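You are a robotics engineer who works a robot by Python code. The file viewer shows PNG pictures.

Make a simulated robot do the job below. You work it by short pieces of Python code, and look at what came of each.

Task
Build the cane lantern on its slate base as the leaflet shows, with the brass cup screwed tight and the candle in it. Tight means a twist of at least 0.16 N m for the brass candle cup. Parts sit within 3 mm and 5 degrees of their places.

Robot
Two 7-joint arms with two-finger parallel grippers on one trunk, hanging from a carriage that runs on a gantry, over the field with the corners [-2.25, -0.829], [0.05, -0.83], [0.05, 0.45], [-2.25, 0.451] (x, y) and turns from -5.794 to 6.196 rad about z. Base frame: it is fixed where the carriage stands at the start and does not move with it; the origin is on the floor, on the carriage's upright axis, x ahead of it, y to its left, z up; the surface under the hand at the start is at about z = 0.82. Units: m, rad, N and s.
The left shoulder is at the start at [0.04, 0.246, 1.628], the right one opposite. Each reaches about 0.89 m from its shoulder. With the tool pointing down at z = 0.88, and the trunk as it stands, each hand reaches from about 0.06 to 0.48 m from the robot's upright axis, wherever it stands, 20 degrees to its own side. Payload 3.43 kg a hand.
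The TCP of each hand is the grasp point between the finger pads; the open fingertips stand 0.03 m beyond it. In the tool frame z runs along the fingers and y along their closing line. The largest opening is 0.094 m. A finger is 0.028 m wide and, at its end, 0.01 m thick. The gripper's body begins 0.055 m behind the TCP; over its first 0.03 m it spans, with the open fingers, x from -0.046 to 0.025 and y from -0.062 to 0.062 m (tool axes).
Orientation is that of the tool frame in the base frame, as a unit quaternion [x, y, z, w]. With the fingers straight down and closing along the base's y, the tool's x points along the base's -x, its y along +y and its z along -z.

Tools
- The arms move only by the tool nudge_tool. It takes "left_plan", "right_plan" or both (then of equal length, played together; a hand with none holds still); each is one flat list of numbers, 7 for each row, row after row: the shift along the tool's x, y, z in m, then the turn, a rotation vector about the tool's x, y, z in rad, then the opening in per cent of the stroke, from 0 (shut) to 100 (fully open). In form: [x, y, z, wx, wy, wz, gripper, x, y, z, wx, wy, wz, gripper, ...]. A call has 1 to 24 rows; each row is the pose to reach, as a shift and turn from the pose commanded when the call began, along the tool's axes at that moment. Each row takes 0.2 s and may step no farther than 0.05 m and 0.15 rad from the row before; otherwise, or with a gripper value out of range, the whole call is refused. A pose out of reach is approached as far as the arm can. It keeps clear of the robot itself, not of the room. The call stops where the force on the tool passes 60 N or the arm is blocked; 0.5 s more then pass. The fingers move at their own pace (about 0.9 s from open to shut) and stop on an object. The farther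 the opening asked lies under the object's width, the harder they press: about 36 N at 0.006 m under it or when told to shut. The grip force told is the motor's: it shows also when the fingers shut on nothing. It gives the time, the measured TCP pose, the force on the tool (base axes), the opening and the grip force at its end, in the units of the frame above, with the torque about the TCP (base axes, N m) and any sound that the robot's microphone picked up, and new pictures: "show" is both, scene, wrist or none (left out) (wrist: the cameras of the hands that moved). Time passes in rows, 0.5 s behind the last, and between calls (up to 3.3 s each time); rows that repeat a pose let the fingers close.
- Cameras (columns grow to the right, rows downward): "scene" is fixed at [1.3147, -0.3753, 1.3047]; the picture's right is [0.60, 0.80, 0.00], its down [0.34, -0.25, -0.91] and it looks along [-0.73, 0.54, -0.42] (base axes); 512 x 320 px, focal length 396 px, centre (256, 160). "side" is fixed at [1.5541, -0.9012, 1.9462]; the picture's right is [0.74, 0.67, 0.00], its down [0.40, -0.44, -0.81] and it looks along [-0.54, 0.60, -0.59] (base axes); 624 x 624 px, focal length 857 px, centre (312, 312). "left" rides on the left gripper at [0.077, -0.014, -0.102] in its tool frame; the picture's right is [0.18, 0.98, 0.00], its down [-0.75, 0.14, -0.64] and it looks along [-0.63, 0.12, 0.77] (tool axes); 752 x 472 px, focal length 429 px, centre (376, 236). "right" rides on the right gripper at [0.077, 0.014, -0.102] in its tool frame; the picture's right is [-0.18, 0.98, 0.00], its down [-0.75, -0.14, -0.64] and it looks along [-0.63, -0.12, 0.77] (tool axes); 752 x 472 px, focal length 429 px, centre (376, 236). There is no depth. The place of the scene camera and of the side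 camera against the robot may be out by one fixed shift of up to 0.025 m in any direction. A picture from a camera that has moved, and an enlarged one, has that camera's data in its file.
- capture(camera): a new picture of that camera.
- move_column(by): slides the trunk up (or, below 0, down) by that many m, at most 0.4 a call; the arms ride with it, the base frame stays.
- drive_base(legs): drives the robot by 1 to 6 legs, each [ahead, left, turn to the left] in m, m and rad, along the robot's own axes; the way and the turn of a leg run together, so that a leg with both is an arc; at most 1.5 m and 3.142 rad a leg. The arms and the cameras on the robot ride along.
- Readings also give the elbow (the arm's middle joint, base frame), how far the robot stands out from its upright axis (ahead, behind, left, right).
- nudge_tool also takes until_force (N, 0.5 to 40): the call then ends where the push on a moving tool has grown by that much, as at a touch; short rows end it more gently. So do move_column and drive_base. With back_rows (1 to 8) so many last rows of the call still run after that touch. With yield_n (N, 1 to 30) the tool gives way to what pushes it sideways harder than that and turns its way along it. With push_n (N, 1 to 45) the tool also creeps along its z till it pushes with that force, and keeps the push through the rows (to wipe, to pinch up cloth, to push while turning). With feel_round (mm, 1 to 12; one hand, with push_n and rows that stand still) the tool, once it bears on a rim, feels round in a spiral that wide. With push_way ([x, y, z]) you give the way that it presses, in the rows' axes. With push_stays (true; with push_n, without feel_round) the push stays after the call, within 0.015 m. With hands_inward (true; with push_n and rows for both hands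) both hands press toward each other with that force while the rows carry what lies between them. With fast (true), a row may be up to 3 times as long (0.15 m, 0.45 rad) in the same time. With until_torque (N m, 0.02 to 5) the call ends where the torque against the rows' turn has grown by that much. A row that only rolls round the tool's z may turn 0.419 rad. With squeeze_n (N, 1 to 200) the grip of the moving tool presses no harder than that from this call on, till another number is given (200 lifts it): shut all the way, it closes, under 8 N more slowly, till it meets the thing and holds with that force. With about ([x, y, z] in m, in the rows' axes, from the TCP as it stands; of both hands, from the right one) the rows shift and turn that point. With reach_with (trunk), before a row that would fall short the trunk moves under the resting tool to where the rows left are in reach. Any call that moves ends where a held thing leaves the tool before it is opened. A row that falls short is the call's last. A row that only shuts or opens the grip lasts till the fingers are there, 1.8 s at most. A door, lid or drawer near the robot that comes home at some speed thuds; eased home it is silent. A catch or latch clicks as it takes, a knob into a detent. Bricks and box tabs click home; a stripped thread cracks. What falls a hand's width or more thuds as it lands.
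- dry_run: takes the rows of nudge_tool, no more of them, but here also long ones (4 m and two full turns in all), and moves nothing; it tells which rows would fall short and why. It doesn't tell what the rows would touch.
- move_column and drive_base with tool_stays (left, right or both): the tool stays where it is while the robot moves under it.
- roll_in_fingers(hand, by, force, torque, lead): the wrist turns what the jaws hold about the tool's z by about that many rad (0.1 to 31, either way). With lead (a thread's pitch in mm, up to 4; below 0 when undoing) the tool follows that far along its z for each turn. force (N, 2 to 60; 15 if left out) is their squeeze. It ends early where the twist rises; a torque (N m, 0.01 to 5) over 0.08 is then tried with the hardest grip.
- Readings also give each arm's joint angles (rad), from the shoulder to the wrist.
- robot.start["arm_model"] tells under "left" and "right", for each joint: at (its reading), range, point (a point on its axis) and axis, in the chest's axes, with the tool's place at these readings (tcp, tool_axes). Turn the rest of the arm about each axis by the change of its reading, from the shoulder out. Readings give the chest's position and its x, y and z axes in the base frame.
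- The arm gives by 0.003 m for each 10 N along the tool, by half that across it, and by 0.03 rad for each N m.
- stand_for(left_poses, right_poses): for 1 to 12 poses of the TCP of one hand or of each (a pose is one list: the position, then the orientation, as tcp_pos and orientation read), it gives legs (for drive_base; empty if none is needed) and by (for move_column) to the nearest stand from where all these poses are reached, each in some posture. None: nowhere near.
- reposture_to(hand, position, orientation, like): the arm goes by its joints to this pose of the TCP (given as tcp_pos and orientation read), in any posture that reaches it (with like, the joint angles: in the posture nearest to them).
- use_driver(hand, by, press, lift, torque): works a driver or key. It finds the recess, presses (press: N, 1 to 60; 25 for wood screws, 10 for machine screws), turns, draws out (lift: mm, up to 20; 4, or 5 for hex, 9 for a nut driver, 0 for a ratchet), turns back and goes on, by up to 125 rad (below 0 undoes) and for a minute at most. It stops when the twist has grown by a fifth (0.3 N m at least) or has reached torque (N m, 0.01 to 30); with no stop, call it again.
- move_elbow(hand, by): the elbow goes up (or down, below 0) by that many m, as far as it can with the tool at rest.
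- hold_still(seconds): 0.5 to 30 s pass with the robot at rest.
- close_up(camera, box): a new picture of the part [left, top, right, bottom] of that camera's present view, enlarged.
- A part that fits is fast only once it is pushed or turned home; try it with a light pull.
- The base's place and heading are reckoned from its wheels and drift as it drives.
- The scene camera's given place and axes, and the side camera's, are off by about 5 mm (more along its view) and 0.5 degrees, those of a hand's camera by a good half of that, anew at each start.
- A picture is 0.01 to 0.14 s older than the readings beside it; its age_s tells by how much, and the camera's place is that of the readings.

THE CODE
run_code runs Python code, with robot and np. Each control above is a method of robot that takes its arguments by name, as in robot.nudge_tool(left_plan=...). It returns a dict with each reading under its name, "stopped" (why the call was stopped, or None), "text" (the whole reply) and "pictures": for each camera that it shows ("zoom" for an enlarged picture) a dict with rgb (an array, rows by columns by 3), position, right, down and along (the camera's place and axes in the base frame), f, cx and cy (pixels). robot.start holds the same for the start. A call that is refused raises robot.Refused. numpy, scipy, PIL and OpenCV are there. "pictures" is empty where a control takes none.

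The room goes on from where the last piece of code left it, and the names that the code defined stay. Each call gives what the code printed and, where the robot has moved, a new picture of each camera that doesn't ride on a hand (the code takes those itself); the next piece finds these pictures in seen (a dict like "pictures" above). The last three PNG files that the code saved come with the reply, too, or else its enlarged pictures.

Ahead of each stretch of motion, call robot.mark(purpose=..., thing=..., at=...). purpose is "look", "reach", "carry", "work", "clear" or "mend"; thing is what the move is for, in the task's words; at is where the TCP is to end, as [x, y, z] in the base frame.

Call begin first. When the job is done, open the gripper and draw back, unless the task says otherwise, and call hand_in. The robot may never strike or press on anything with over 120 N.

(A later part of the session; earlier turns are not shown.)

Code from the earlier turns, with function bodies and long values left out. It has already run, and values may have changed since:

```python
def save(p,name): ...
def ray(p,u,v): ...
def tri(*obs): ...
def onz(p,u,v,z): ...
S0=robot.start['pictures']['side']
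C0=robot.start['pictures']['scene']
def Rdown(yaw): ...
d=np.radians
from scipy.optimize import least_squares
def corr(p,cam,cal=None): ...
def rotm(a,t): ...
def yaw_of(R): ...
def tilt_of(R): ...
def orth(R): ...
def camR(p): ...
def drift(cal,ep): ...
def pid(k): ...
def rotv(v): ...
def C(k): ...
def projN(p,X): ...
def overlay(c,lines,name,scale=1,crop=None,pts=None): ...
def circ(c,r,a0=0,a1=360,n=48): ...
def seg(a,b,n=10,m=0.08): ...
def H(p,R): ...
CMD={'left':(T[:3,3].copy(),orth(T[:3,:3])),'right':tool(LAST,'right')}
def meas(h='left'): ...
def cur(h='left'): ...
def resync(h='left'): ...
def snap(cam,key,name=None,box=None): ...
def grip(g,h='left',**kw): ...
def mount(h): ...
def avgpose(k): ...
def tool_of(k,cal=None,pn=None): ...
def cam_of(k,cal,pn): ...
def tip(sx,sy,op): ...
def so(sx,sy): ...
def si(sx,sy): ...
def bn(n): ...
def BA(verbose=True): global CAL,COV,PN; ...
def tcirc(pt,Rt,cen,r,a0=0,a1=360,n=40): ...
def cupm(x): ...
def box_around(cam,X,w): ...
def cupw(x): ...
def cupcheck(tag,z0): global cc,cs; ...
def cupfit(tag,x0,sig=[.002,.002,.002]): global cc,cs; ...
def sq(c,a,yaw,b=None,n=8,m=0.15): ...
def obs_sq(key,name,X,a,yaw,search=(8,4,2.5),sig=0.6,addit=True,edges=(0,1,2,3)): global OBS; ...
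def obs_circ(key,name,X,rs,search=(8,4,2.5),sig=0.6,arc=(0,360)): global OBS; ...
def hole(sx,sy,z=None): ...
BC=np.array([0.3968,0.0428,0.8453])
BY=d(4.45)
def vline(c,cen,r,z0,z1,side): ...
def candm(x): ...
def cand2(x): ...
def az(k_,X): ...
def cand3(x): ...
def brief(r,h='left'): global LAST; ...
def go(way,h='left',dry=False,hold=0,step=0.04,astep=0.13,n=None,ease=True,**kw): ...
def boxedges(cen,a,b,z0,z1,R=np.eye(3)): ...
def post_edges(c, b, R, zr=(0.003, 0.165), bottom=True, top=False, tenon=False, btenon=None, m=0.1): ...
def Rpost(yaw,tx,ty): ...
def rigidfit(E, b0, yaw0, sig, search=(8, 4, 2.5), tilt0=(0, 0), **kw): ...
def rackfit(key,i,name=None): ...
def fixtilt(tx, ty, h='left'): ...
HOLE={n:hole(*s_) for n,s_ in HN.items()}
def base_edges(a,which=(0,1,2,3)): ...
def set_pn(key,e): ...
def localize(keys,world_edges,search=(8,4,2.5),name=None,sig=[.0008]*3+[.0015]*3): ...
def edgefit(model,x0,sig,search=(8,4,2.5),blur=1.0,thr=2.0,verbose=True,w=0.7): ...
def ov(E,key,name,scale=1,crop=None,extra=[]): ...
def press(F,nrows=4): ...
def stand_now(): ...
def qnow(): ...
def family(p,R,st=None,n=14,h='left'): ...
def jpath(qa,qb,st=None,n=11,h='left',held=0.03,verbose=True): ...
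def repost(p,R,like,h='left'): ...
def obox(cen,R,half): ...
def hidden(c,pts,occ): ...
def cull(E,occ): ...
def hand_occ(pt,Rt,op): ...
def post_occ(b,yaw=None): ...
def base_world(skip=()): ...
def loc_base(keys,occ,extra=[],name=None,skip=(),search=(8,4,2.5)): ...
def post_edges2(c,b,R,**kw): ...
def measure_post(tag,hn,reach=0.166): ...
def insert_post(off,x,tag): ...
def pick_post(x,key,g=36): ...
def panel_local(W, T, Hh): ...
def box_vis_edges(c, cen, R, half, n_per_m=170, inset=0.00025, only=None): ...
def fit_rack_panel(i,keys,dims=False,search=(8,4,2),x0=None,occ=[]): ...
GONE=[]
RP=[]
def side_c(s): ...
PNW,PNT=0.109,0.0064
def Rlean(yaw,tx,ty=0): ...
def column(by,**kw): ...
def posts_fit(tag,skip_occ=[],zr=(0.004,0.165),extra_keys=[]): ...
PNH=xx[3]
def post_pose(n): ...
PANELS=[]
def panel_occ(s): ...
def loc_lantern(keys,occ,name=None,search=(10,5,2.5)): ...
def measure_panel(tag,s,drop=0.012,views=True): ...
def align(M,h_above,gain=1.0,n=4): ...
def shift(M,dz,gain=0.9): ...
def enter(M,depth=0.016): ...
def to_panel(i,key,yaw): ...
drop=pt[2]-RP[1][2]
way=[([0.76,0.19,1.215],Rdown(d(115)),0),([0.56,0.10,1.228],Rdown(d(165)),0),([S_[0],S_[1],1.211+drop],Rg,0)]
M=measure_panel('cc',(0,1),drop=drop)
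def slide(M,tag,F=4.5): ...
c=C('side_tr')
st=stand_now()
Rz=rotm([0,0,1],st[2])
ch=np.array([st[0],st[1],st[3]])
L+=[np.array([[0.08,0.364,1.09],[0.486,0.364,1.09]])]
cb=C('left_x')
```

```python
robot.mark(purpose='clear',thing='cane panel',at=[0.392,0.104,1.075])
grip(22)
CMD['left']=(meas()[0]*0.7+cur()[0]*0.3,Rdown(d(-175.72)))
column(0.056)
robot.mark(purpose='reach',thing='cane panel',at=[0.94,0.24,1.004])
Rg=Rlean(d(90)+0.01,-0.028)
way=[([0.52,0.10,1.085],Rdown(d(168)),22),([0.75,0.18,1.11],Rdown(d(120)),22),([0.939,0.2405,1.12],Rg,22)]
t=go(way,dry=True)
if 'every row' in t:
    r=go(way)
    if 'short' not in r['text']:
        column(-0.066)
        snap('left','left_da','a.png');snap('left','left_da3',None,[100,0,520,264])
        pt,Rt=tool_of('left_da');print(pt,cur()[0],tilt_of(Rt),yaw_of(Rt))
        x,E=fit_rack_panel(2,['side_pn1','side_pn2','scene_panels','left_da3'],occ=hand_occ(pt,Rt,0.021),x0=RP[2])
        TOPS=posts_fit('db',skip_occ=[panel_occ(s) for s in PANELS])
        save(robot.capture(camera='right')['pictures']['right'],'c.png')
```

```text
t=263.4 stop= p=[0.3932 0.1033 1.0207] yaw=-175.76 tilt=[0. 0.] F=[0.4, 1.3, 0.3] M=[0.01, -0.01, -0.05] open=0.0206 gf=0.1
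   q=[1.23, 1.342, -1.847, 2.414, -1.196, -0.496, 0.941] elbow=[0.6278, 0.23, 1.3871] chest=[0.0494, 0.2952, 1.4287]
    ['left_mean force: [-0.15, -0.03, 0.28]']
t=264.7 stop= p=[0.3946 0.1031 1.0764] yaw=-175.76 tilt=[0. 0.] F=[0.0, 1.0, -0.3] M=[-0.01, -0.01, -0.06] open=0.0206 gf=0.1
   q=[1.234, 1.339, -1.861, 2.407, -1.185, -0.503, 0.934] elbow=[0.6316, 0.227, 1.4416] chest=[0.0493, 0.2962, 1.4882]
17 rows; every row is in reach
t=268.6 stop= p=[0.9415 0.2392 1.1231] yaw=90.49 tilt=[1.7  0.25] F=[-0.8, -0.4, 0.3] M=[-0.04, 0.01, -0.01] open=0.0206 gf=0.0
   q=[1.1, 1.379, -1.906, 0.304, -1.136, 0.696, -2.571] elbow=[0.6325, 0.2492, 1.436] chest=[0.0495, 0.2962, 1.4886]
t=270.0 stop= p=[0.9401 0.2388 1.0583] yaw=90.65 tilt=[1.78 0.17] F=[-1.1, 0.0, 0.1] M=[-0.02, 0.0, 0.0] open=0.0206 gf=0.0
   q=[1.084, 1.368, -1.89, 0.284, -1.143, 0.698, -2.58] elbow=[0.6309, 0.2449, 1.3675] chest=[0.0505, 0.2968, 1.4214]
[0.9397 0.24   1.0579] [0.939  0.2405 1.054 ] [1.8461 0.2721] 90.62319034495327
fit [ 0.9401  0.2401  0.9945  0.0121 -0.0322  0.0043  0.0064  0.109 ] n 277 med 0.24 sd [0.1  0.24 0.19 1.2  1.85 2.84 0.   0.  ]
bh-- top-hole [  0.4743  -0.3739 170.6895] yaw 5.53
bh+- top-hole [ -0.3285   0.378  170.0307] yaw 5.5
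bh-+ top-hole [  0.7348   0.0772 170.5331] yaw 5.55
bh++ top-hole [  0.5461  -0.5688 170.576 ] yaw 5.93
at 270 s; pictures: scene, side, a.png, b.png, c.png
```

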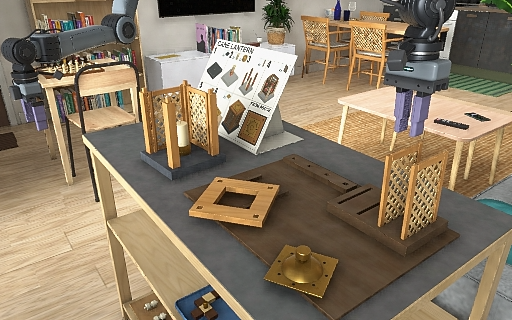

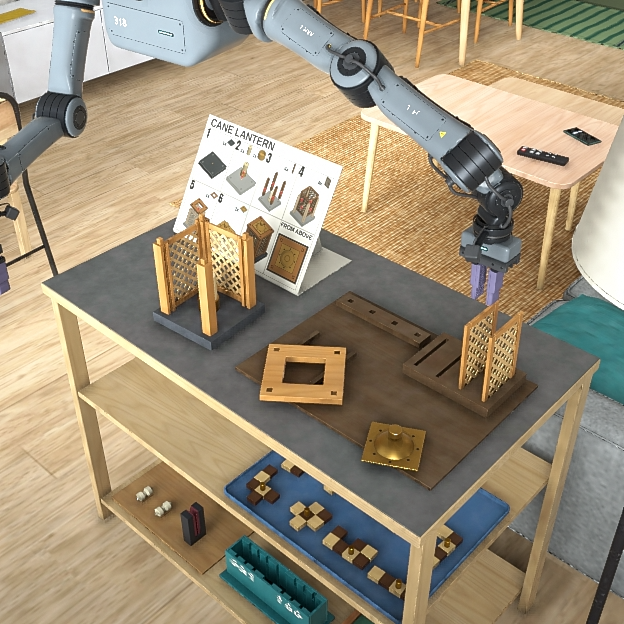

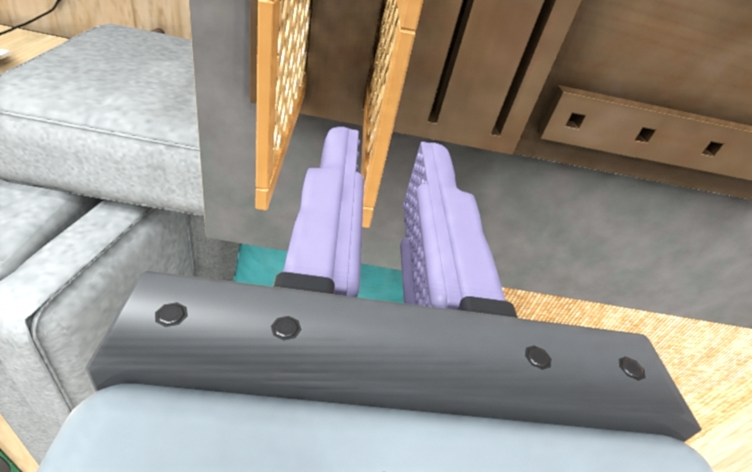

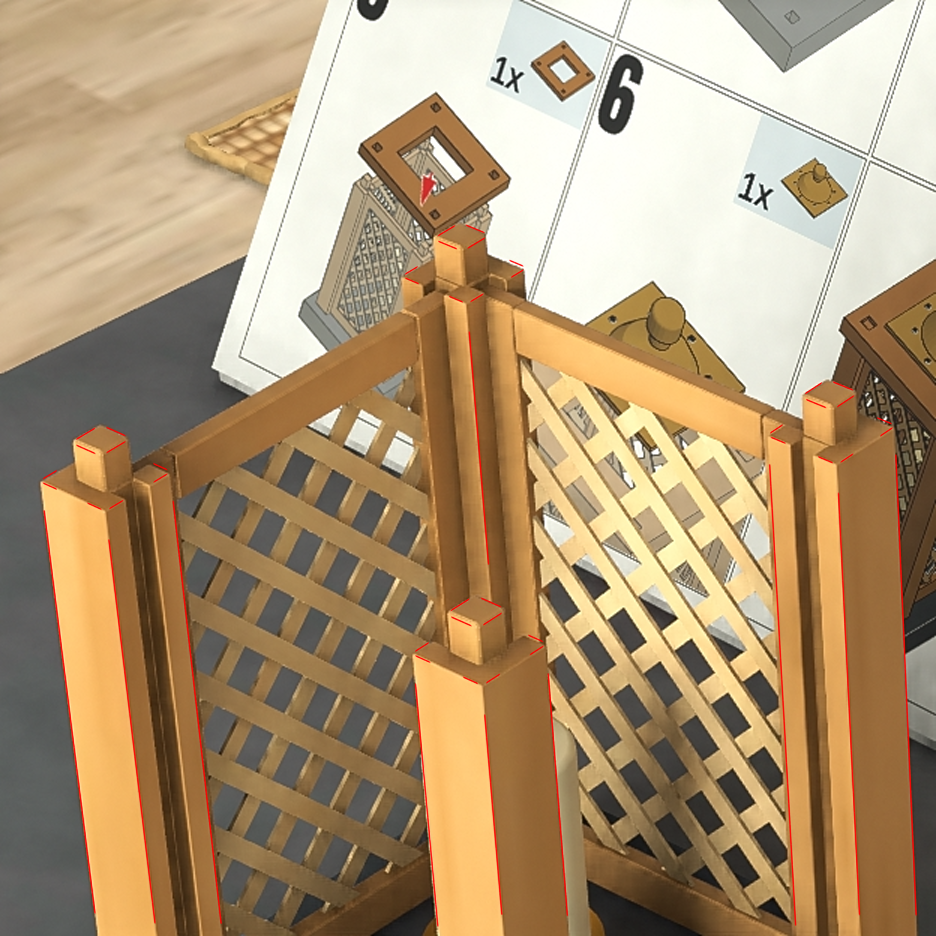

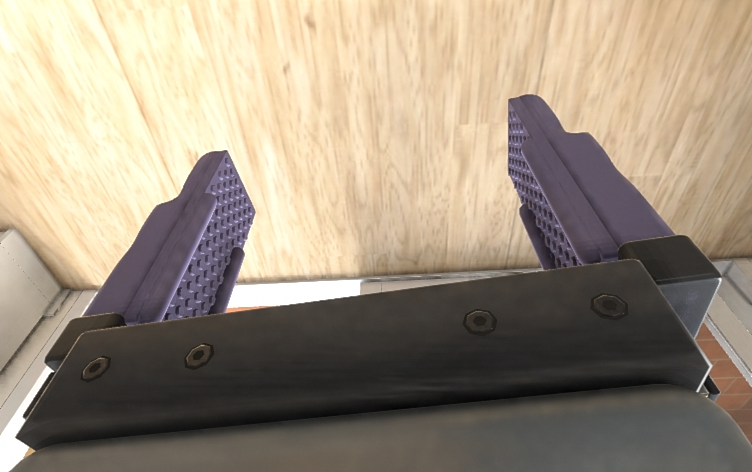

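```python
CMD['left']=(pt.copy(),cur()[1])
column(-(pt[2]-(RP[2][2]+0.0105)))
snap('left','left_dag','a.png',[290,90,480,300])
pt,Rt=tool_of('left_dag');drop=pt[2]-RP[2][2];e=pt-RP[2][:3];print(e*1000)
assert abs(e[0])<0.003 and abs(e[1])<0.004 and 0.0075<drop<0.016
grip(0,squeeze_n=30)
S_=side_c((1,0))
robot.mark(purpose='carry',thing='cane panel',at=[S_[0],S_[1],1.024])
r=column(0.03,until_force=10)
GONE.append(2)
assert not r['stopped'] and 0.003<r['left_opening']<0.008
column(1.627-LAST['chest position'][2])
CMD['left']=(meas()[0]*0.6+cur()[0]*0.4,cur()[1])
Rg=Rdown(BY+d(90))
way=[([0.75,0.16,1.25],Rdown(d(92)),0),([S_[0],S_[1],1.213+drop],Rg,0)]
t=go(way,dry=True)
```

```text
t=271.2 stop= p=[0.9413 0.2387 1.0055] yaw=90.65 tilt=[1.78 0.17] F=[-0.8, -0.1, -0.2] M=[0.0, 0.02, 0.0] open=0.0206 gf=0.0
   q=[1.086, 1.37, -1.899, 0.288, -1.136, 0.703, -2.571] elbow=[0.6358, 0.2438, 1.3152] chest=[0.0511, 0.2975, 1.3682]
[ 1.0499 -1.5611 10.8744]
t=272.4 stop= p=[0.941  0.2388 1.0054] yaw=90.65 tilt=[1.78 0.33] F=[1.0, 0.3, 0.1] M=[0.01, -0.02, -0.01] open=0.0051 gf=29.7
   q=[1.086, 1.37, -1.899, 0.288, -1.136, 0.702, -2.573] elbow=[0.6358, 0.2438, 1.3152] chest=[0.0509, 0.2976, 1.3682]
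    ['left_mean force: [-0.13, 0.08, -0.05]']
t=275.1 stop= p=[0.94   0.2394 1.0347] yaw=90.65 tilt=[1.78 0.33] F=[-0.2, 0.2, 0.3] M=[-0.02, 0.0, 0.01] open=0.0051 gf=29.8
   q=[1.087, 1.37, -1.895, 0.29, -1.14, 0.698, -2.574] elbow=[0.6311, 0.2448, 1.3455] chest=[0.0507, 0.2968, 1.3988]
t=278.5 stop= p=[0.9407 0.2407 1.2621] yaw=90.65 tilt=[1.78 0.33] F=[0.3, -0.1, 0.1] M=[0.01, 0.0, 0.0] open=0.0051 gf=30.0
   q=[1.084, 1.37, -1.888, 0.284, -1.143, 0.696, -2.58] elbow=[0.635, 0.2475, 1.5708] chest=[0.0492, 0.2966, 1.6267]
16 rows; every row is in reach
at 278 s; pictures: scene, side, a.png
```

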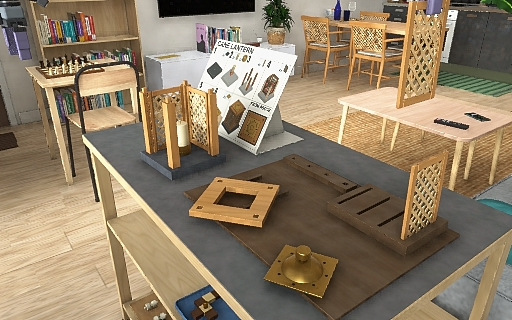

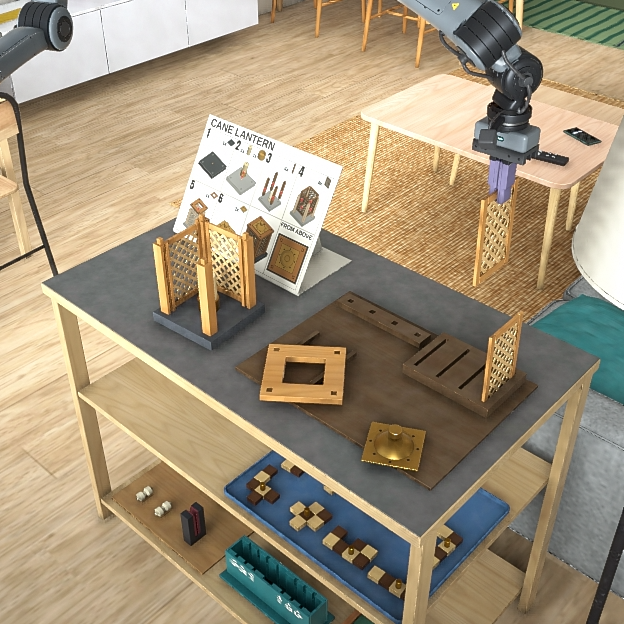

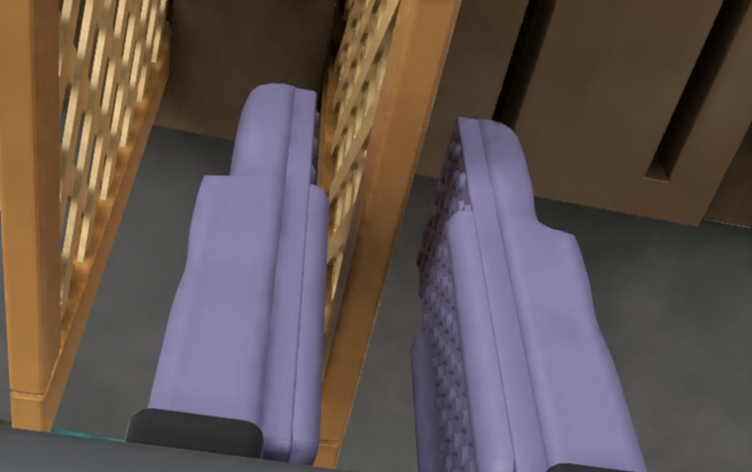

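```python
r=go(way,step=0.04)
if 'short' not in r['text']: M=measure_panel('dc',(1,0),drop=drop)
```

```text
t=282.4 stop= p=[0.4576 0.0481 1.2247] yaw=94.30 tilt=[ 0.08 -0.08] F=[0.7, 0.0, -0.5] M=[-0.03, 0.0, 0.02] open=0.0051 gf=29.6
   q=[1.124, 1.398, -1.606, 2.201, -1.218, -0.339, -0.873] elbow=[0.6381, 0.2456, 1.5926] chest=[0.0494, 0.2956, 1.631]
fit [ 0.001  -0.0013 -0.0015 -0.0016  0.0018 -0.0007] n 190 med 0.26 sd [0.25 0.33 0.29 1.25 0.79 1.15]
tool [0.4583 0.0471 1.2238] [-0.02 -0.14] 94.36 cmd [0.4576 0.0475 1.2239]
fit [ 0.4575  0.0475  1.0471  0.0873 -0.0003  0.0056] n 330 med 0.24 sd [0.11 0.11 0.11 1.3  0.88 0.97]
bottom - groove mid: world [-0.2538  0.0963 31.5157] (across, along) [-0.2463  0.1141] yaw err 0.93 lean [-0.02  0.32] reach 0.1767
at 282 s; pictures: scene, side, a.png, b.png, c.png
```

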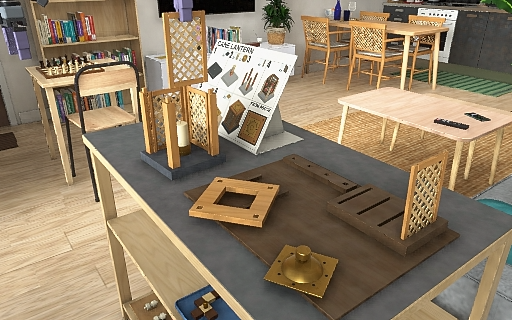

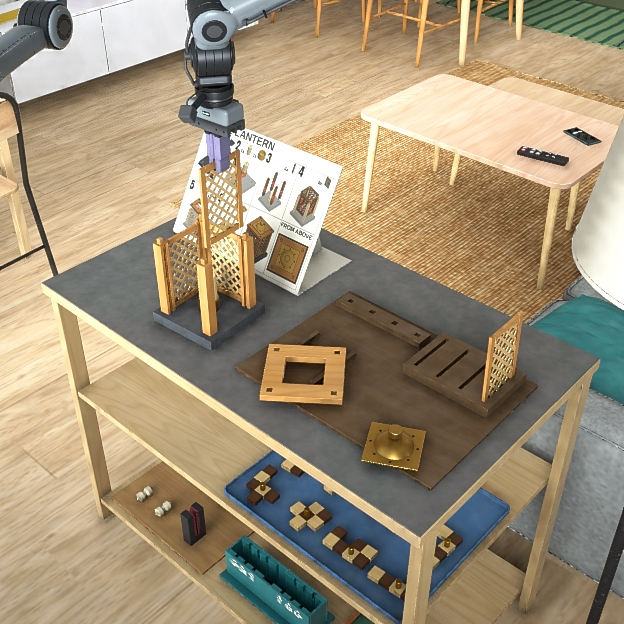

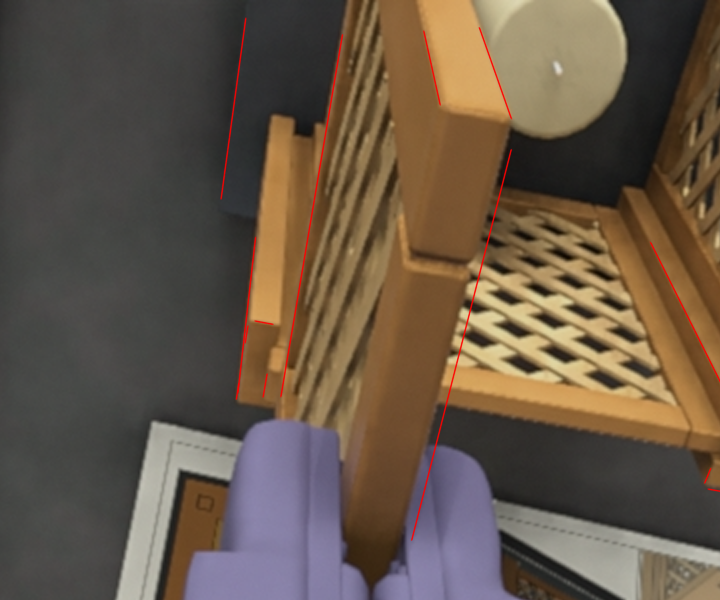

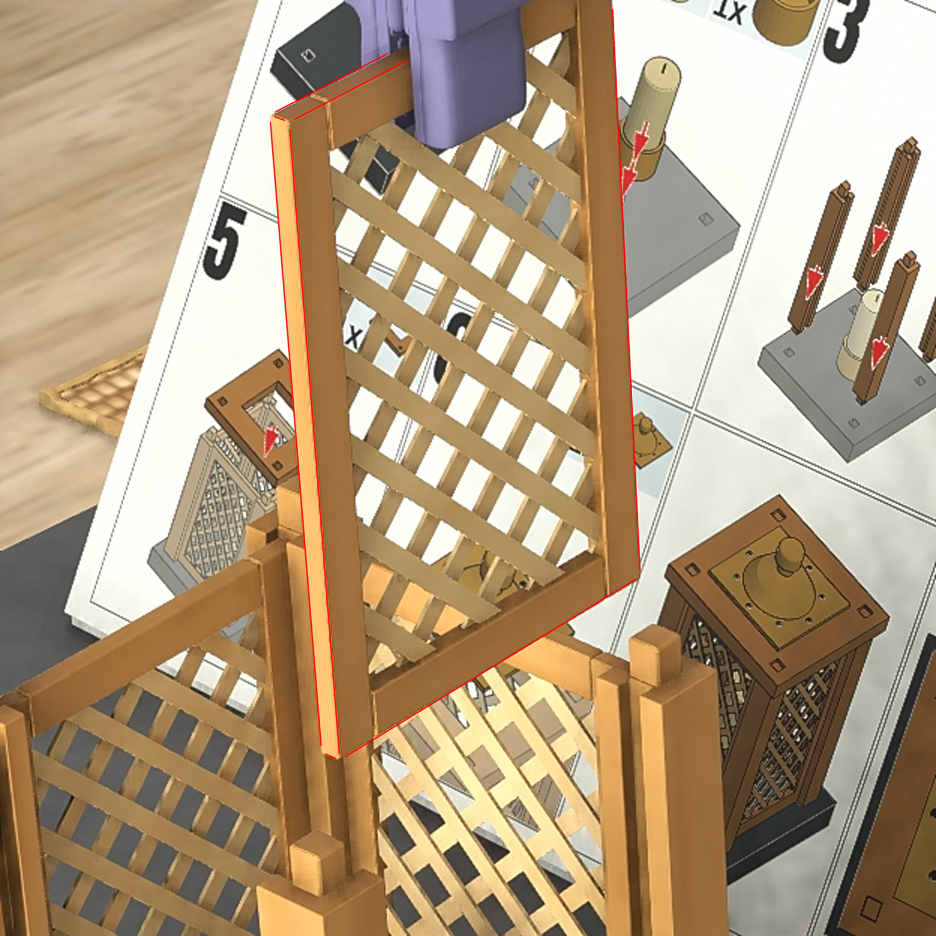

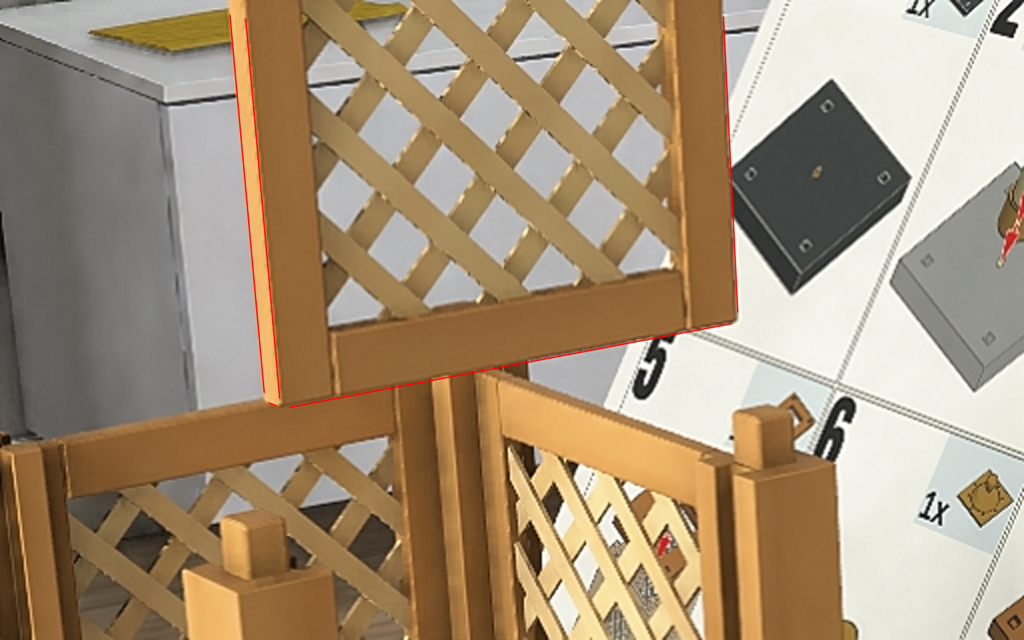

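```python
def inhand(tag,drop,name=None):
    k='left_'+tag;pt,Rt=tool_of(k);R0=Rt@np.array([[0,1,0],[1,0,0],[0,0,-1.]]).T
    cen=pt+Rt@[0,0,drop+PNH/2];E=[]
    for kk in(k+'2',k+'3'):
        c=C(kk);E+=cull([(c,cen+L@R0.T) for L in box_vis_edges(c,cen,R0,[PNT/2,PNW/2,PNH/2],n_per_m=300)],hand_occ(pt,Rt,0.005))
    top=pt+Rt@[0,0,drop];Lc=[(c,(L-top)@R0) for c,L in E]
    mdl=lambda x:[(c,top+R0@x[:3]+L@(R0@rotv(x[3:6])).T) for c,L in Lc]
    x=edgefit(mdl,np.zeros(6),[.0005,.002,.002,.005,.01,.01],search=(8,4,2),verbose=False)
    print(tag,'shift(across,along,up) mm',(x[:3]*1000).round(2),'rot deg',np.degrees(x[3:]).round(2),'tool yaw',yaw_of(Rt).round(2))
    if name: ov(mdl(x),k+'3',name,2,[200,0,600,472])
inhand('be',0.0115);inhand('bg',0.0115);inhand('cc',0.0065);inhand('dc',0.009,'a.png')
def posts_hand(tag,drop):
    k='left_'+tag;pt,Rt=tool_of(k);R0=Rt@np.array([[0,1,0],[1,0,0],[0,0,-1.]]).T
    occ=hand_occ(pt,Rt,0.005)+[obox(pt+Rt@[0,0,drop+PNH/2],R0,[0.0045,0.056,0.085])]
    return occ
print({n:(v[0]-HOLE[n]).round(4) for n,v in TOPS.items()})
```

```text
be shift(across,along,up) mm [ 0.22 -0.52 -0.31] rot deg [-0.01 -0.16  0.54] tool yaw 94.59
bg shift(across,along,up) mm [-0.19 -0.55  0.28] rot deg [-0.03 -0.17  0.09] tool yaw 94.07
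cc shift(across,along,up) mm [-0.12  0.83 -1.71] rot deg [-0.12 -0.13  0.01] tool yaw -175.71
dc shift(across,along,up) mm [ 0.03 -0.9  -1.53] rot deg [-0.13 -0.33  0.28] tool yaw 94.36
{'bh--': array([ 0.0005, -0.0004,  0.1707]), 'bh+-': array([-0.0003,  0.0004,  0.17  ]), 'bh-+': array([0.0007, 0.0001, 0.1705]), 'bh++': array([ 0.0005, -0.0006,  0.1706])}
at 282 s; pictures: a.png
```

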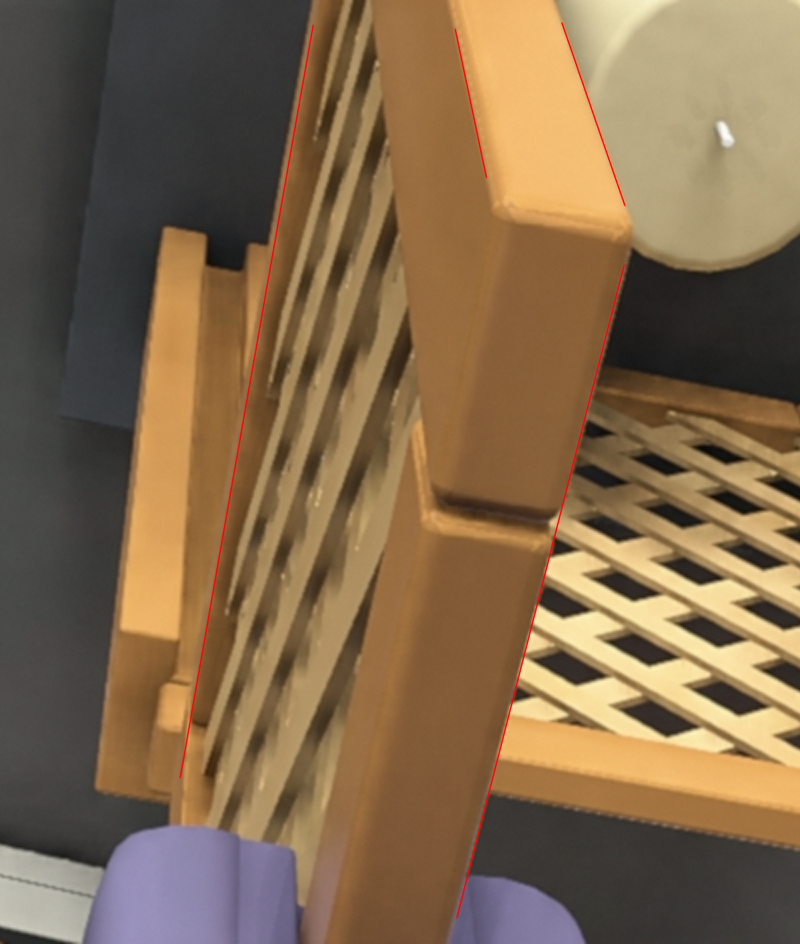

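```python
left=slide(M,'dd',F=4)
```

```text
t=295.6 stop=the force on the tool changed by as much as was asked; the commanded pose is now the measured one p=[0.4566 0.0467 1.023 ] yaw=94.30 tilt=[0.08 0.08] F=[-0.4, 0.0, 0.6] M=[0.04, 0.03, 0.0] open=0.0051 gf=29.4
   q=[1.215, 1.398, -1.695, 2.206, -1.213, -0.326, -0.864] elbow=[0.6344, 0.2454, 1.3926] chest=[0.0498, 0.2969, 1.4256]
    ['stopped: the force on the tool changed by as much as was asked; the commanded pose is now the measured one']
above slate 0.9956064847383983
at 296 s; pictures: scene, side, c.png, b.png
```

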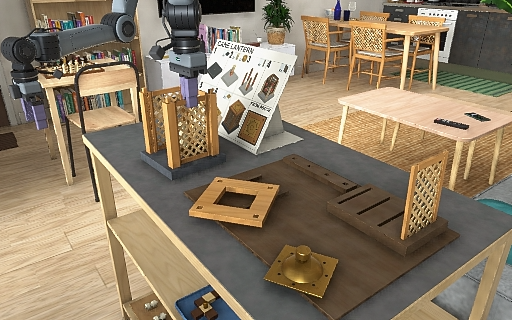

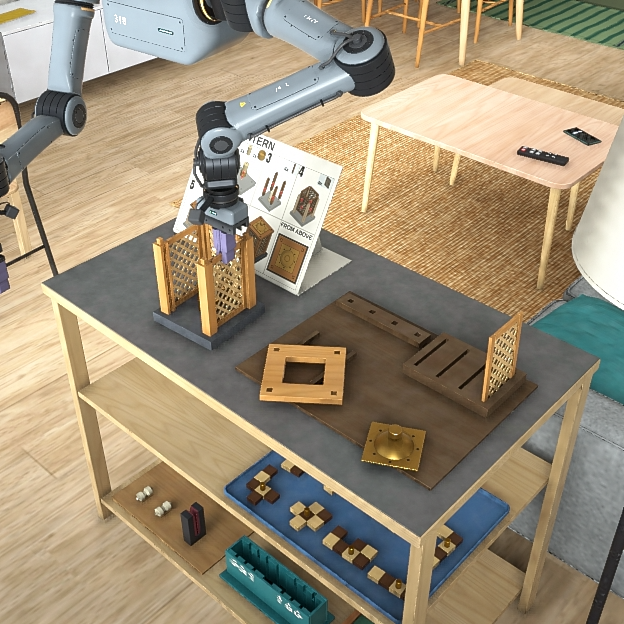

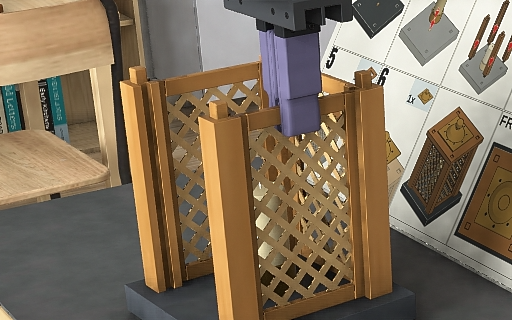

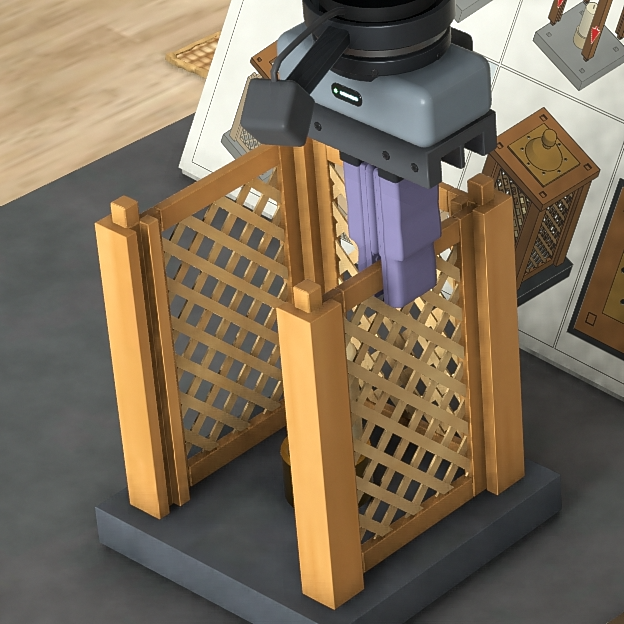

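```python
PANELS.append((1,0))
cp=C('side_pole');o,d1=ray(cp,534,622);_,d2=ray(cp,603,395)
azp=(d1[:2]/np.linalg.norm(d1[:2])+d2[:2]/np.linalg.norm(d2[:2]))/2
cl=C('side_lamp');rim=[(462,358),(464,335),(474,306),(467,402),(485,443),(517,483),(560,520),(622,559)]
for D in(0.9,1.0,1.1,1.2,1.3,1.4):
    cxy=o[:2]+azp*D
    def f(x): return [np.linalg.norm(onz(cl,u,v,x[0])[:2]-cxy)-x[1] for u,v in rim]
    s=least_squares(f,[1.2,0.17]);zb,rr=s.x
    cc_=dict(C('scene_base'));cc_.update(f=C0['f'],cx=256,cy=160)
    uv=projN(cc_,circ([*cxy,zb],rr))
    pw=np.linalg.norm(d1*0+1)*0+35/cp['f']*(D/np.linalg.norm(d1[:2]))*(d1@cp['along'])
    print(D,cxy.round(3),'z',zb.round(3),'r',rr.round(3),'res',np.abs(s.fun).max().round(4),'pole dia',round(pw,4),'gap to hand',(np.linalg.norm(cxy-[1.054,0.24])-rr).round(3),'scene u min',uv[:,0][uv[:,0]>0].min().round())
print(onz(C('left_da'),3,52,0.02),onz(C('left_da'),70,40,0.55),onz(C('left_da'),160,30,0.1))
```

```text
0.9 [ 1.354 -0.035] z 1.417 r 0.147 res 0.001 pole dia 0.0192 gap to hand 0.26 scene u min 639.0
1.0 [1.331 0.062] z 1.36 r 0.164 res 0.0011 pole dia 0.0213 gap to hand 0.166 scene u min 576.0
1.1 [1.308 0.159] z 1.303 r 0.18 res 0.0012 pole dia 0.0234 gap to hand 0.087 scene u min 544.0
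1.2 [1.285 0.256] z 1.247 r 0.196 res 0.0013 pole dia 0.0256 gap to hand 0.035 scene u min 526.0
1.3 [1.262 0.354] z 1.19 r 0.213 res 0.0015 pole dia 0.0277 gap to hand 0.024 scene u min 514.0
1.4 [1.239 0.451] z 1.133 r 0.229 res 0.0016 pole dia 0.0298 gap to hand 0.052 scene u min 505.0
[1.8869 0.71   0.02  ] [1.3563 0.4172 0.55  ] [1.4324 0.5383 0.1   ]
at 296 s; pictures: none, as the robot has not moved
```

```python
robot.mark(purpose='clear',thing='cane panel',at=[0.457,0.047,1.075])
grip(22)
CMD['left']=(meas()[0]*0.7+cur()[0]*0.3,Rdown(d(94.3)));p,R=cur()
robot.mark(purpose='reach',thing='cane panel',at=[0.992,0.241,1.005])
Rg=Rlean(d(90)+0.01,-0.028)
way=[(p+[0,0,0.048],R,22),([0.56,0.08,1.10],Rdown(d(94)),22),([0.88,0.20,1.145],Rlean(d(91),-0.02),22),([0.9915,0.241,1.15],Rg,22)]
t=go(way,dry=True)
if 'every row' in t:
    r=go(way)
    if 'short' not in r['text']:
        column(-0.094)
        snap('left','left_ea','a.png');snap('left','left_ea3',None,[200,0,520,264])
        pt,Rt=tool_of('left_ea');print(pt,cur()[0],tilt_of(Rt),yaw_of(Rt))
        x,E=fit_rack_panel(3,['side_pn1','side_pn2','scene_panels','left_ea3'],occ=hand_occ(pt,Rt,0.021),x0=RP[3])
        TOPS=posts_fit('eb',skip_occ=[panel_occ(s) for s in PANELS])
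```

```text
t=296.4 stop= p=[0.4565 0.0467 1.023 ] yaw=94.30 tilt=[0.08 0.08] F=[0.5, 0.8, 0.2] M=[-0.02, 0.02, 0.0] open=0.0208 gf=0.1
   q=[1.215, 1.398, -1.695, 2.206, -1.213, -0.326, -0.864] elbow=[0.6354, 0.2481, 1.3885] chest=[0.0497, 0.2969, 1.4256]
    ['left_mean force: [-0.12, 0.04, 0.08]']
18 rows; every row is in reach
t=302.2 stop= p=[0.9898 0.2406 1.1545] yaw=90.81 tilt=[ 1.62 -0.15] F=[0.6, 0.6, 0.0] M=[-0.03, -0.01, 0.02] open=0.0208 gf=0.0
   q=[-1.019, 1.801, -0.412, 0.461, -0.342, 1.18, -1.791] elbow=[0.6358, 0.2589, 1.438] chest=[0.05, 0.2955, 1.4265]
t=303.9 stop= p=[0.9897 0.242  1.0608] yaw=90.65 tilt=[ 1.7  -0.07] F=[0.3, 0.5, -0.6] M=[0.03, 0.01, 0.0] open=0.0208 gf=0.1
   q=[-0.997, 1.799, -0.44, 0.475, -0.318, 1.173, -1.77] elbow=[0.6363, 0.259, 1.3458] chest=[0.0495, 0.2966, 1.335]
[0.9899 0.2419 1.0604] [0.9915 0.241  1.056 ] [ 1.7297 -0.0697] 90.63621807477666
fit [ 0.9924  0.2398  0.9949  0.012  -0.0319  0.0043  0.0064  0.109 ] n 277 med 0.22 sd [0.11 0.28 0.21 1.13 1.84 2.89 0.   0.  ]
bh-- top-hole [  0.4224  -0.3487 170.6601] yaw 5.5
bh+- top-hole [ -0.1057  -0.1175 170.2832] yaw 5.37
bh-+ top-hole [  1.0975  -0.0383 170.6529] yaw 5.02
bh++ top-hole [  0.5932  -0.4397 170.5811] yaw 6.01
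at 304 s; pictures: scene, side, a.png, b.png, c.png
```

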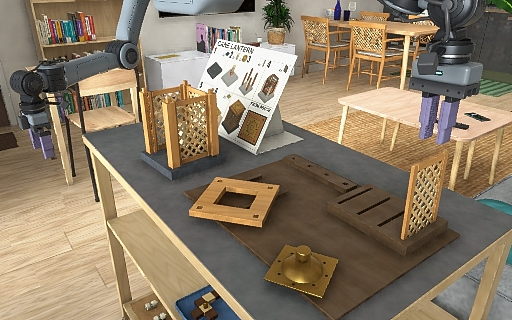

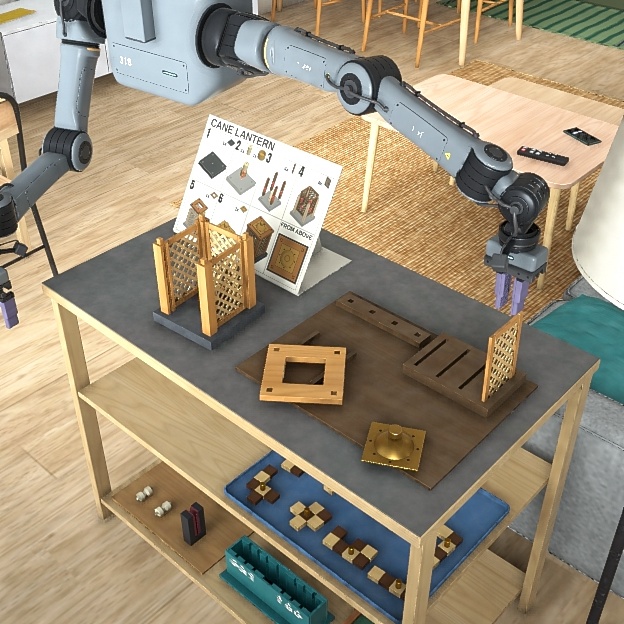

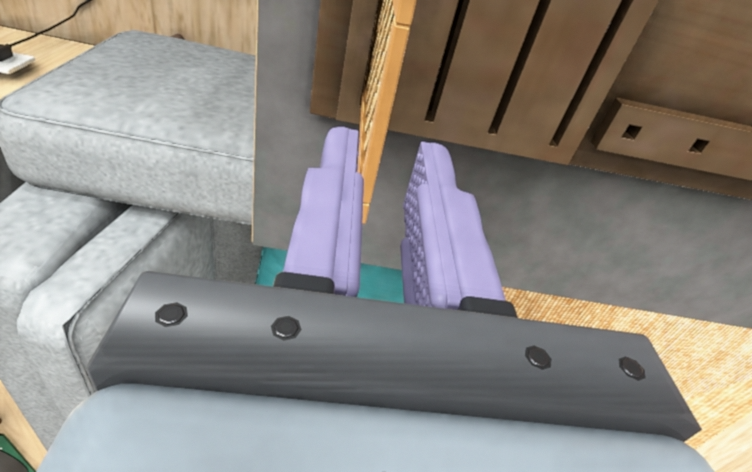

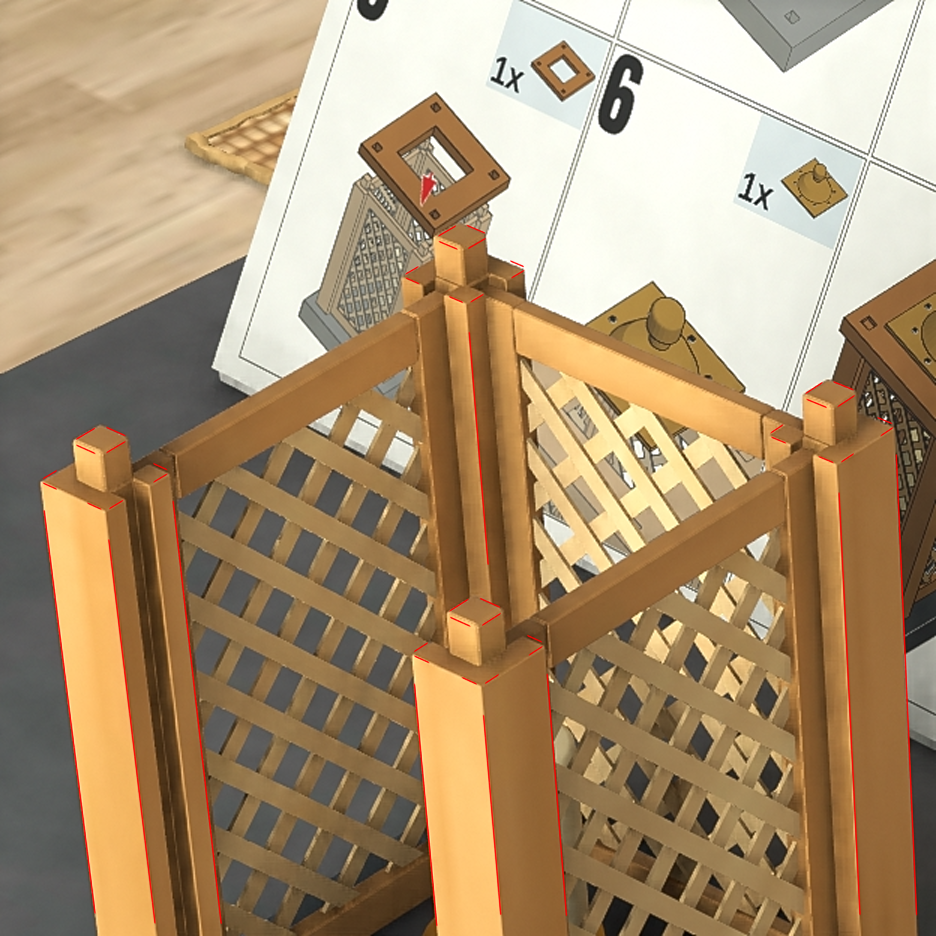

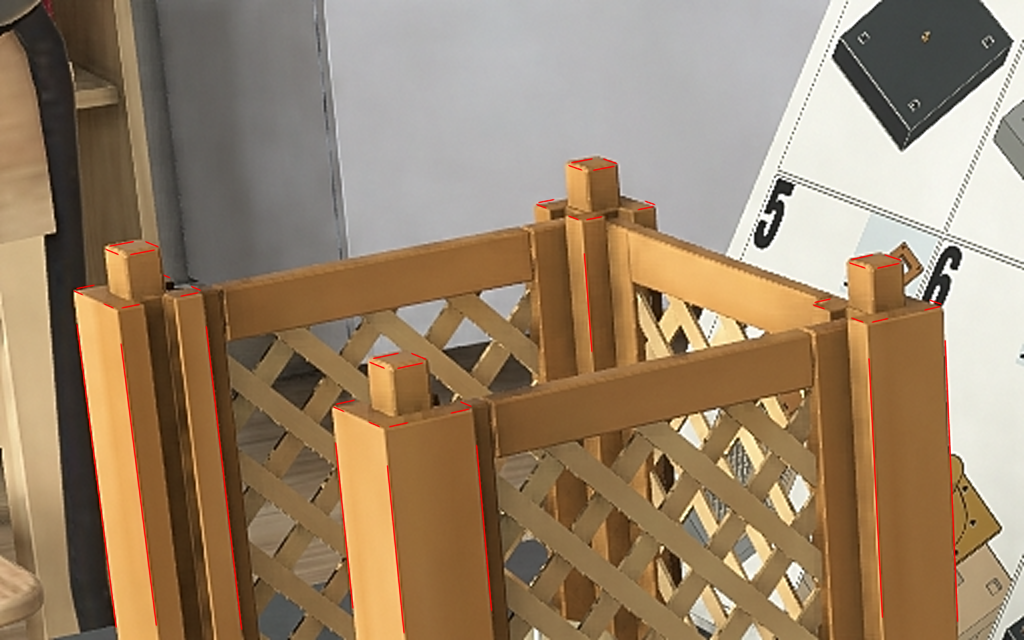

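```python
p,R=cur()
go([(p+[0.0022,-0.0014,-0.006],R,21)],n=2,ease=False)
zt=RP[3][2]+0.0105
column(-(meas()[0][2]-zt))
snap('left','left_eag','a.png',[290,90,480,300])
pt,Rt=tool_of('left_eag');drop=pt[2]-RP[3][2];e=pt-RP[3][:3];print(e*1000)
```

```text
t=305.0 stop= p=[0.9908 0.2409 1.0523] yaw=90.65 tilt=[1.62 0.01] F=[-0.7, 0.5, -0.2] M=[-0.02, -0.03, -0.02] open=0.0202 gf=0.0
   q=[-1.087, 1.792, -0.387, 0.452, -0.234, 1.182, -1.695] elbow=[0.638, 0.2588, 1.3388] chest=[0.0493, 0.2968, 1.3349]
t=306.2 stop= p=[0.9918 0.238  1.0054] yaw=90.81 tilt=[1.86 0.09] F=[0.5, -0.4, 0.4] M=[0.0, 0.05, -0.02] open=0.0202 gf=0.0
   q=[-1.035, 1.796, -0.457, 0.476, -0.178, 1.173, -1.646] elbow=[0.6373, 0.2597, 1.2968] chest=[0.0506, 0.297, 1.288]
[-0.6902 -1.9413 11.6033]
at 306 s; pictures: scene, side, a.png
```

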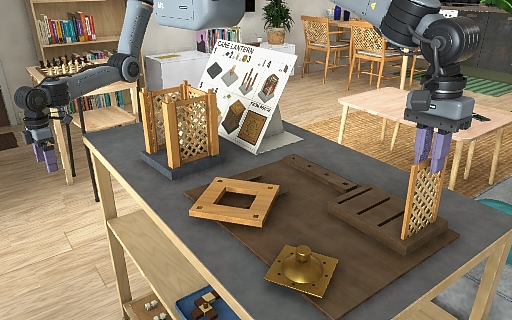

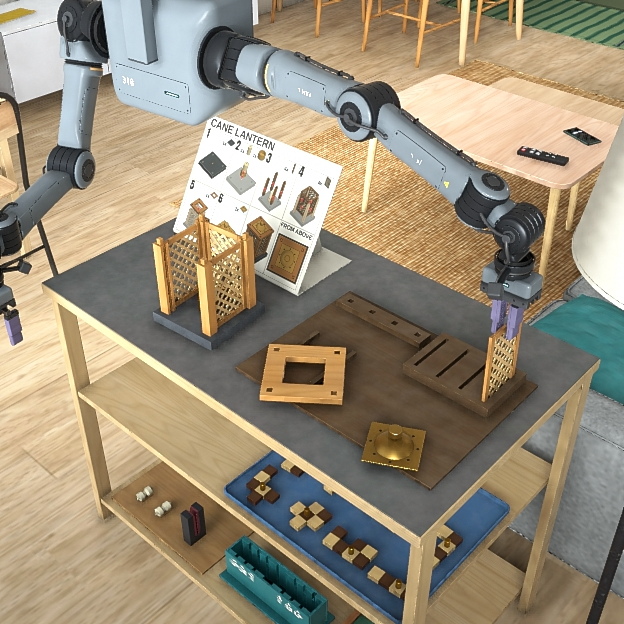

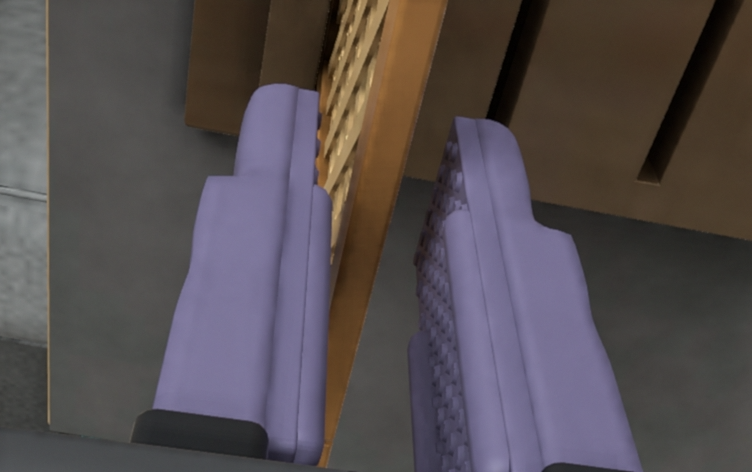

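```python
grip(0,squeeze_n=30)
S_=side_c((0,-1))
robot.mark(purpose='carry',thing='cane panel',at=[S_[0],S_[1],1.024])
r=column(0.03,until_force=10)
GONE.append(3)
assert not r['stopped'] and 0.003<r['left_opening']<0.008
column(0.115)
CMD['left']=(meas()[0]*0.6+cur()[0]*0.4,cur()[1])
way=[([0.76,0.14,1.06],Rdown(d(120)),0)]
t=go(way,dry=True)
F1=family([0.76,0.14,1.06],Rdown(d(120)),n=8)
```

```text
t=307.5 stop= p=[0.993  0.2401 1.0058] yaw=90.65 tilt=[1.7  0.09] F=[-0.1, -0.2, 0.4] M=[0.01, -0.09, -0.01] open=0.0046 gf=33.6
   q=[-1.042, 1.794, -0.454, 0.473, -0.173, 1.173, -1.642] elbow=[0.6362, 0.2607, 1.2953] chest=[0.0505, 0.2972, 1.2879]
    ['left_mean force: [0.12, -0.08, -0.16]']
t=310.0 stop= p=[0.9908 0.2408 1.036 ] yaw=90.65 tilt=[1.7  0.09] F=[-1.0, -0.6, -0.4] M=[-0.01, -0.02, 0.0] open=0.0044 gf=33.5
   q=[-1.035, 1.796, -0.45, 0.471, -0.199, 1.178, -1.665] elbow=[0.6379, 0.2615, 1.3203] chest=[0.0499, 0.2957, 1.3148]
t=312.0 stop= p=[0.9905 0.2409 1.1506] yaw=90.65 tilt=[1.7  0.09] F=[-0.4, 0.8, 0.8] M=[-0.02, 0.0, 0.0] open=0.0044 gf=33.6
   q=[-1.026, 1.798, -0.464, 0.476, -0.183, 1.175, -1.649] elbow=[0.6386, 0.2616, 1.4372] chest=[0.0497, 0.2964, 1.4306]
9 rows; every row is in reach
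[ 1.17  1.78 -1.62  1.55 -1.13  0.09 -1.38] elbow [0.63 0.37 1.45] margin 0.34
[ 0.78  1.8  -1.34  1.57 -1.02  0.16 -1.32] elbow [0.63 0.35 1.47] margin 0.44
[ 0.28  1.86 -1.02  1.61 -0.84  0.25 -1.22] elbow [0.63 0.33 1.5 ] margin 0.63
[-0.28  2.04 -0.81  1.65 -0.43  0.37 -0.99] elbow [0.62 0.27 1.55] margin 0.53
[-0.99  1.26  0.89  1.48 -1.44 -0.16 -1.53] elbow [0.62 0.38 1.37] margin 0.03
at 312 s; pictures: scene, side
```

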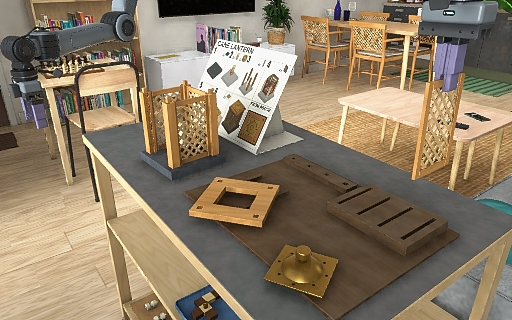

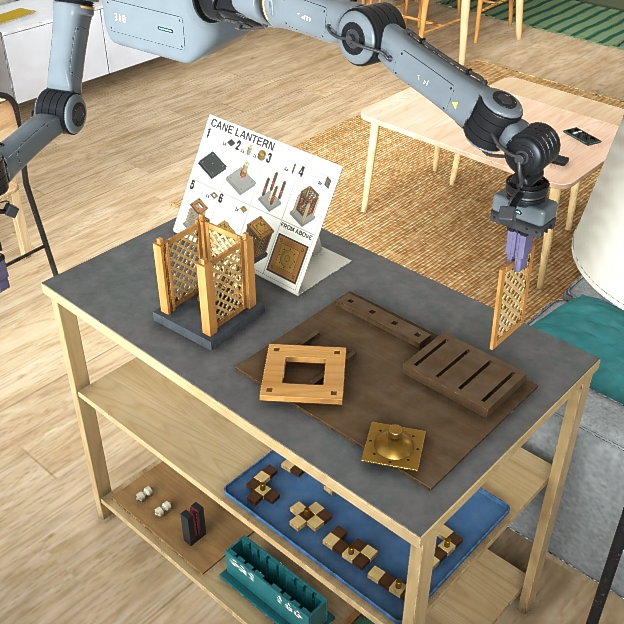

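```python
r=go([([0.76,0.14,1.075],Rdown(d(120)),0)],step=0.04)
assert 'short' not in r['text'] and not r['stopped']
column(1.627-LAST['chest position'][2])
Rg=Rdown(BY+d(180))
way=[([0.56,0.02,1.245],Rdown(d(163)),0),([S_[0],S_[1],1.213+drop],Rg,0)]
t=go(way,dry=True)
if 'every row' in t:
    r=go(way,step=0.04)
    if 'short' not in r['text']: M=measure_panel('ec',(0,-1),drop=drop)
```

```text
t=314.2 stop= p=[0.7606 0.1376 1.0764] yaw=120.15 tilt=[ 0.2  -0.11] F=[0.5, -0.1, 0.1] M=[0.0, -0.02, -0.02] open=0.0044 gf=33.3
   q=[0.162, 1.915, -0.934, 1.635, -0.796, 0.29, -1.175] elbow=[0.6265, 0.3252, 1.5207] chest=[0.0497, 0.2963, 1.4301]
t=317.1 stop= p=[0.7606 0.1377 1.2726] yaw=120.15 tilt=[0.16 0.04] F=[-0.2, -0.6, 0.0] M=[0.0, 0.0, 0.0] open=0.0044 gf=33.3
   q=[0.182, 1.908, -0.944, 1.632, -0.806, 0.286, -1.185] elbow=[0.6256, 0.3253, 1.7155] chest=[0.0501, 0.296, 1.627]
12 rows; every row is in reach
t=320.0 stop= p=[ 0.4049 -0.0213  1.2247] yaw=-175.53 tilt=[-0.23  0.11] F=[0.5, 0.2, -1.0] M=[0.0, 0.0, -0.03] open=0.0044 gf=33.5
   q=[0.942, 1.112, -1.269, 2.059, -1.454, -0.356, 0.841] elbow=[0.6063, 0.1758, 1.5324] chest=[0.0502, 0.296, 1.627]
fit [ 0.     -0.0005 -0.0005 -0.001   0.     -0.0011] n 91 med 0.53 sd [0.41 0.33 0.58 1.29 1.38 1.26]
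tool [ 0.404  -0.0205  1.2242] [-0.23  0.13] -175.64 cmd [ 0.4015 -0.018   1.2246]
fit [ 0.4024 -0.0203  1.0463  1.6485  0.0023 -0.0002] n 316 med 0.29 sd [0.18 0.08 0.1  1.16 1.35 0.69]
bottom - groove mid: world [ 0.7468 -2.0033 30.5668] (across, along) [-2.0565 -0.5846] yaw err -0.12 lean [ 0.13 -0.01] reach 0.1778
at 320 s; pictures: scene, side, a.png, b.png, c.png
```

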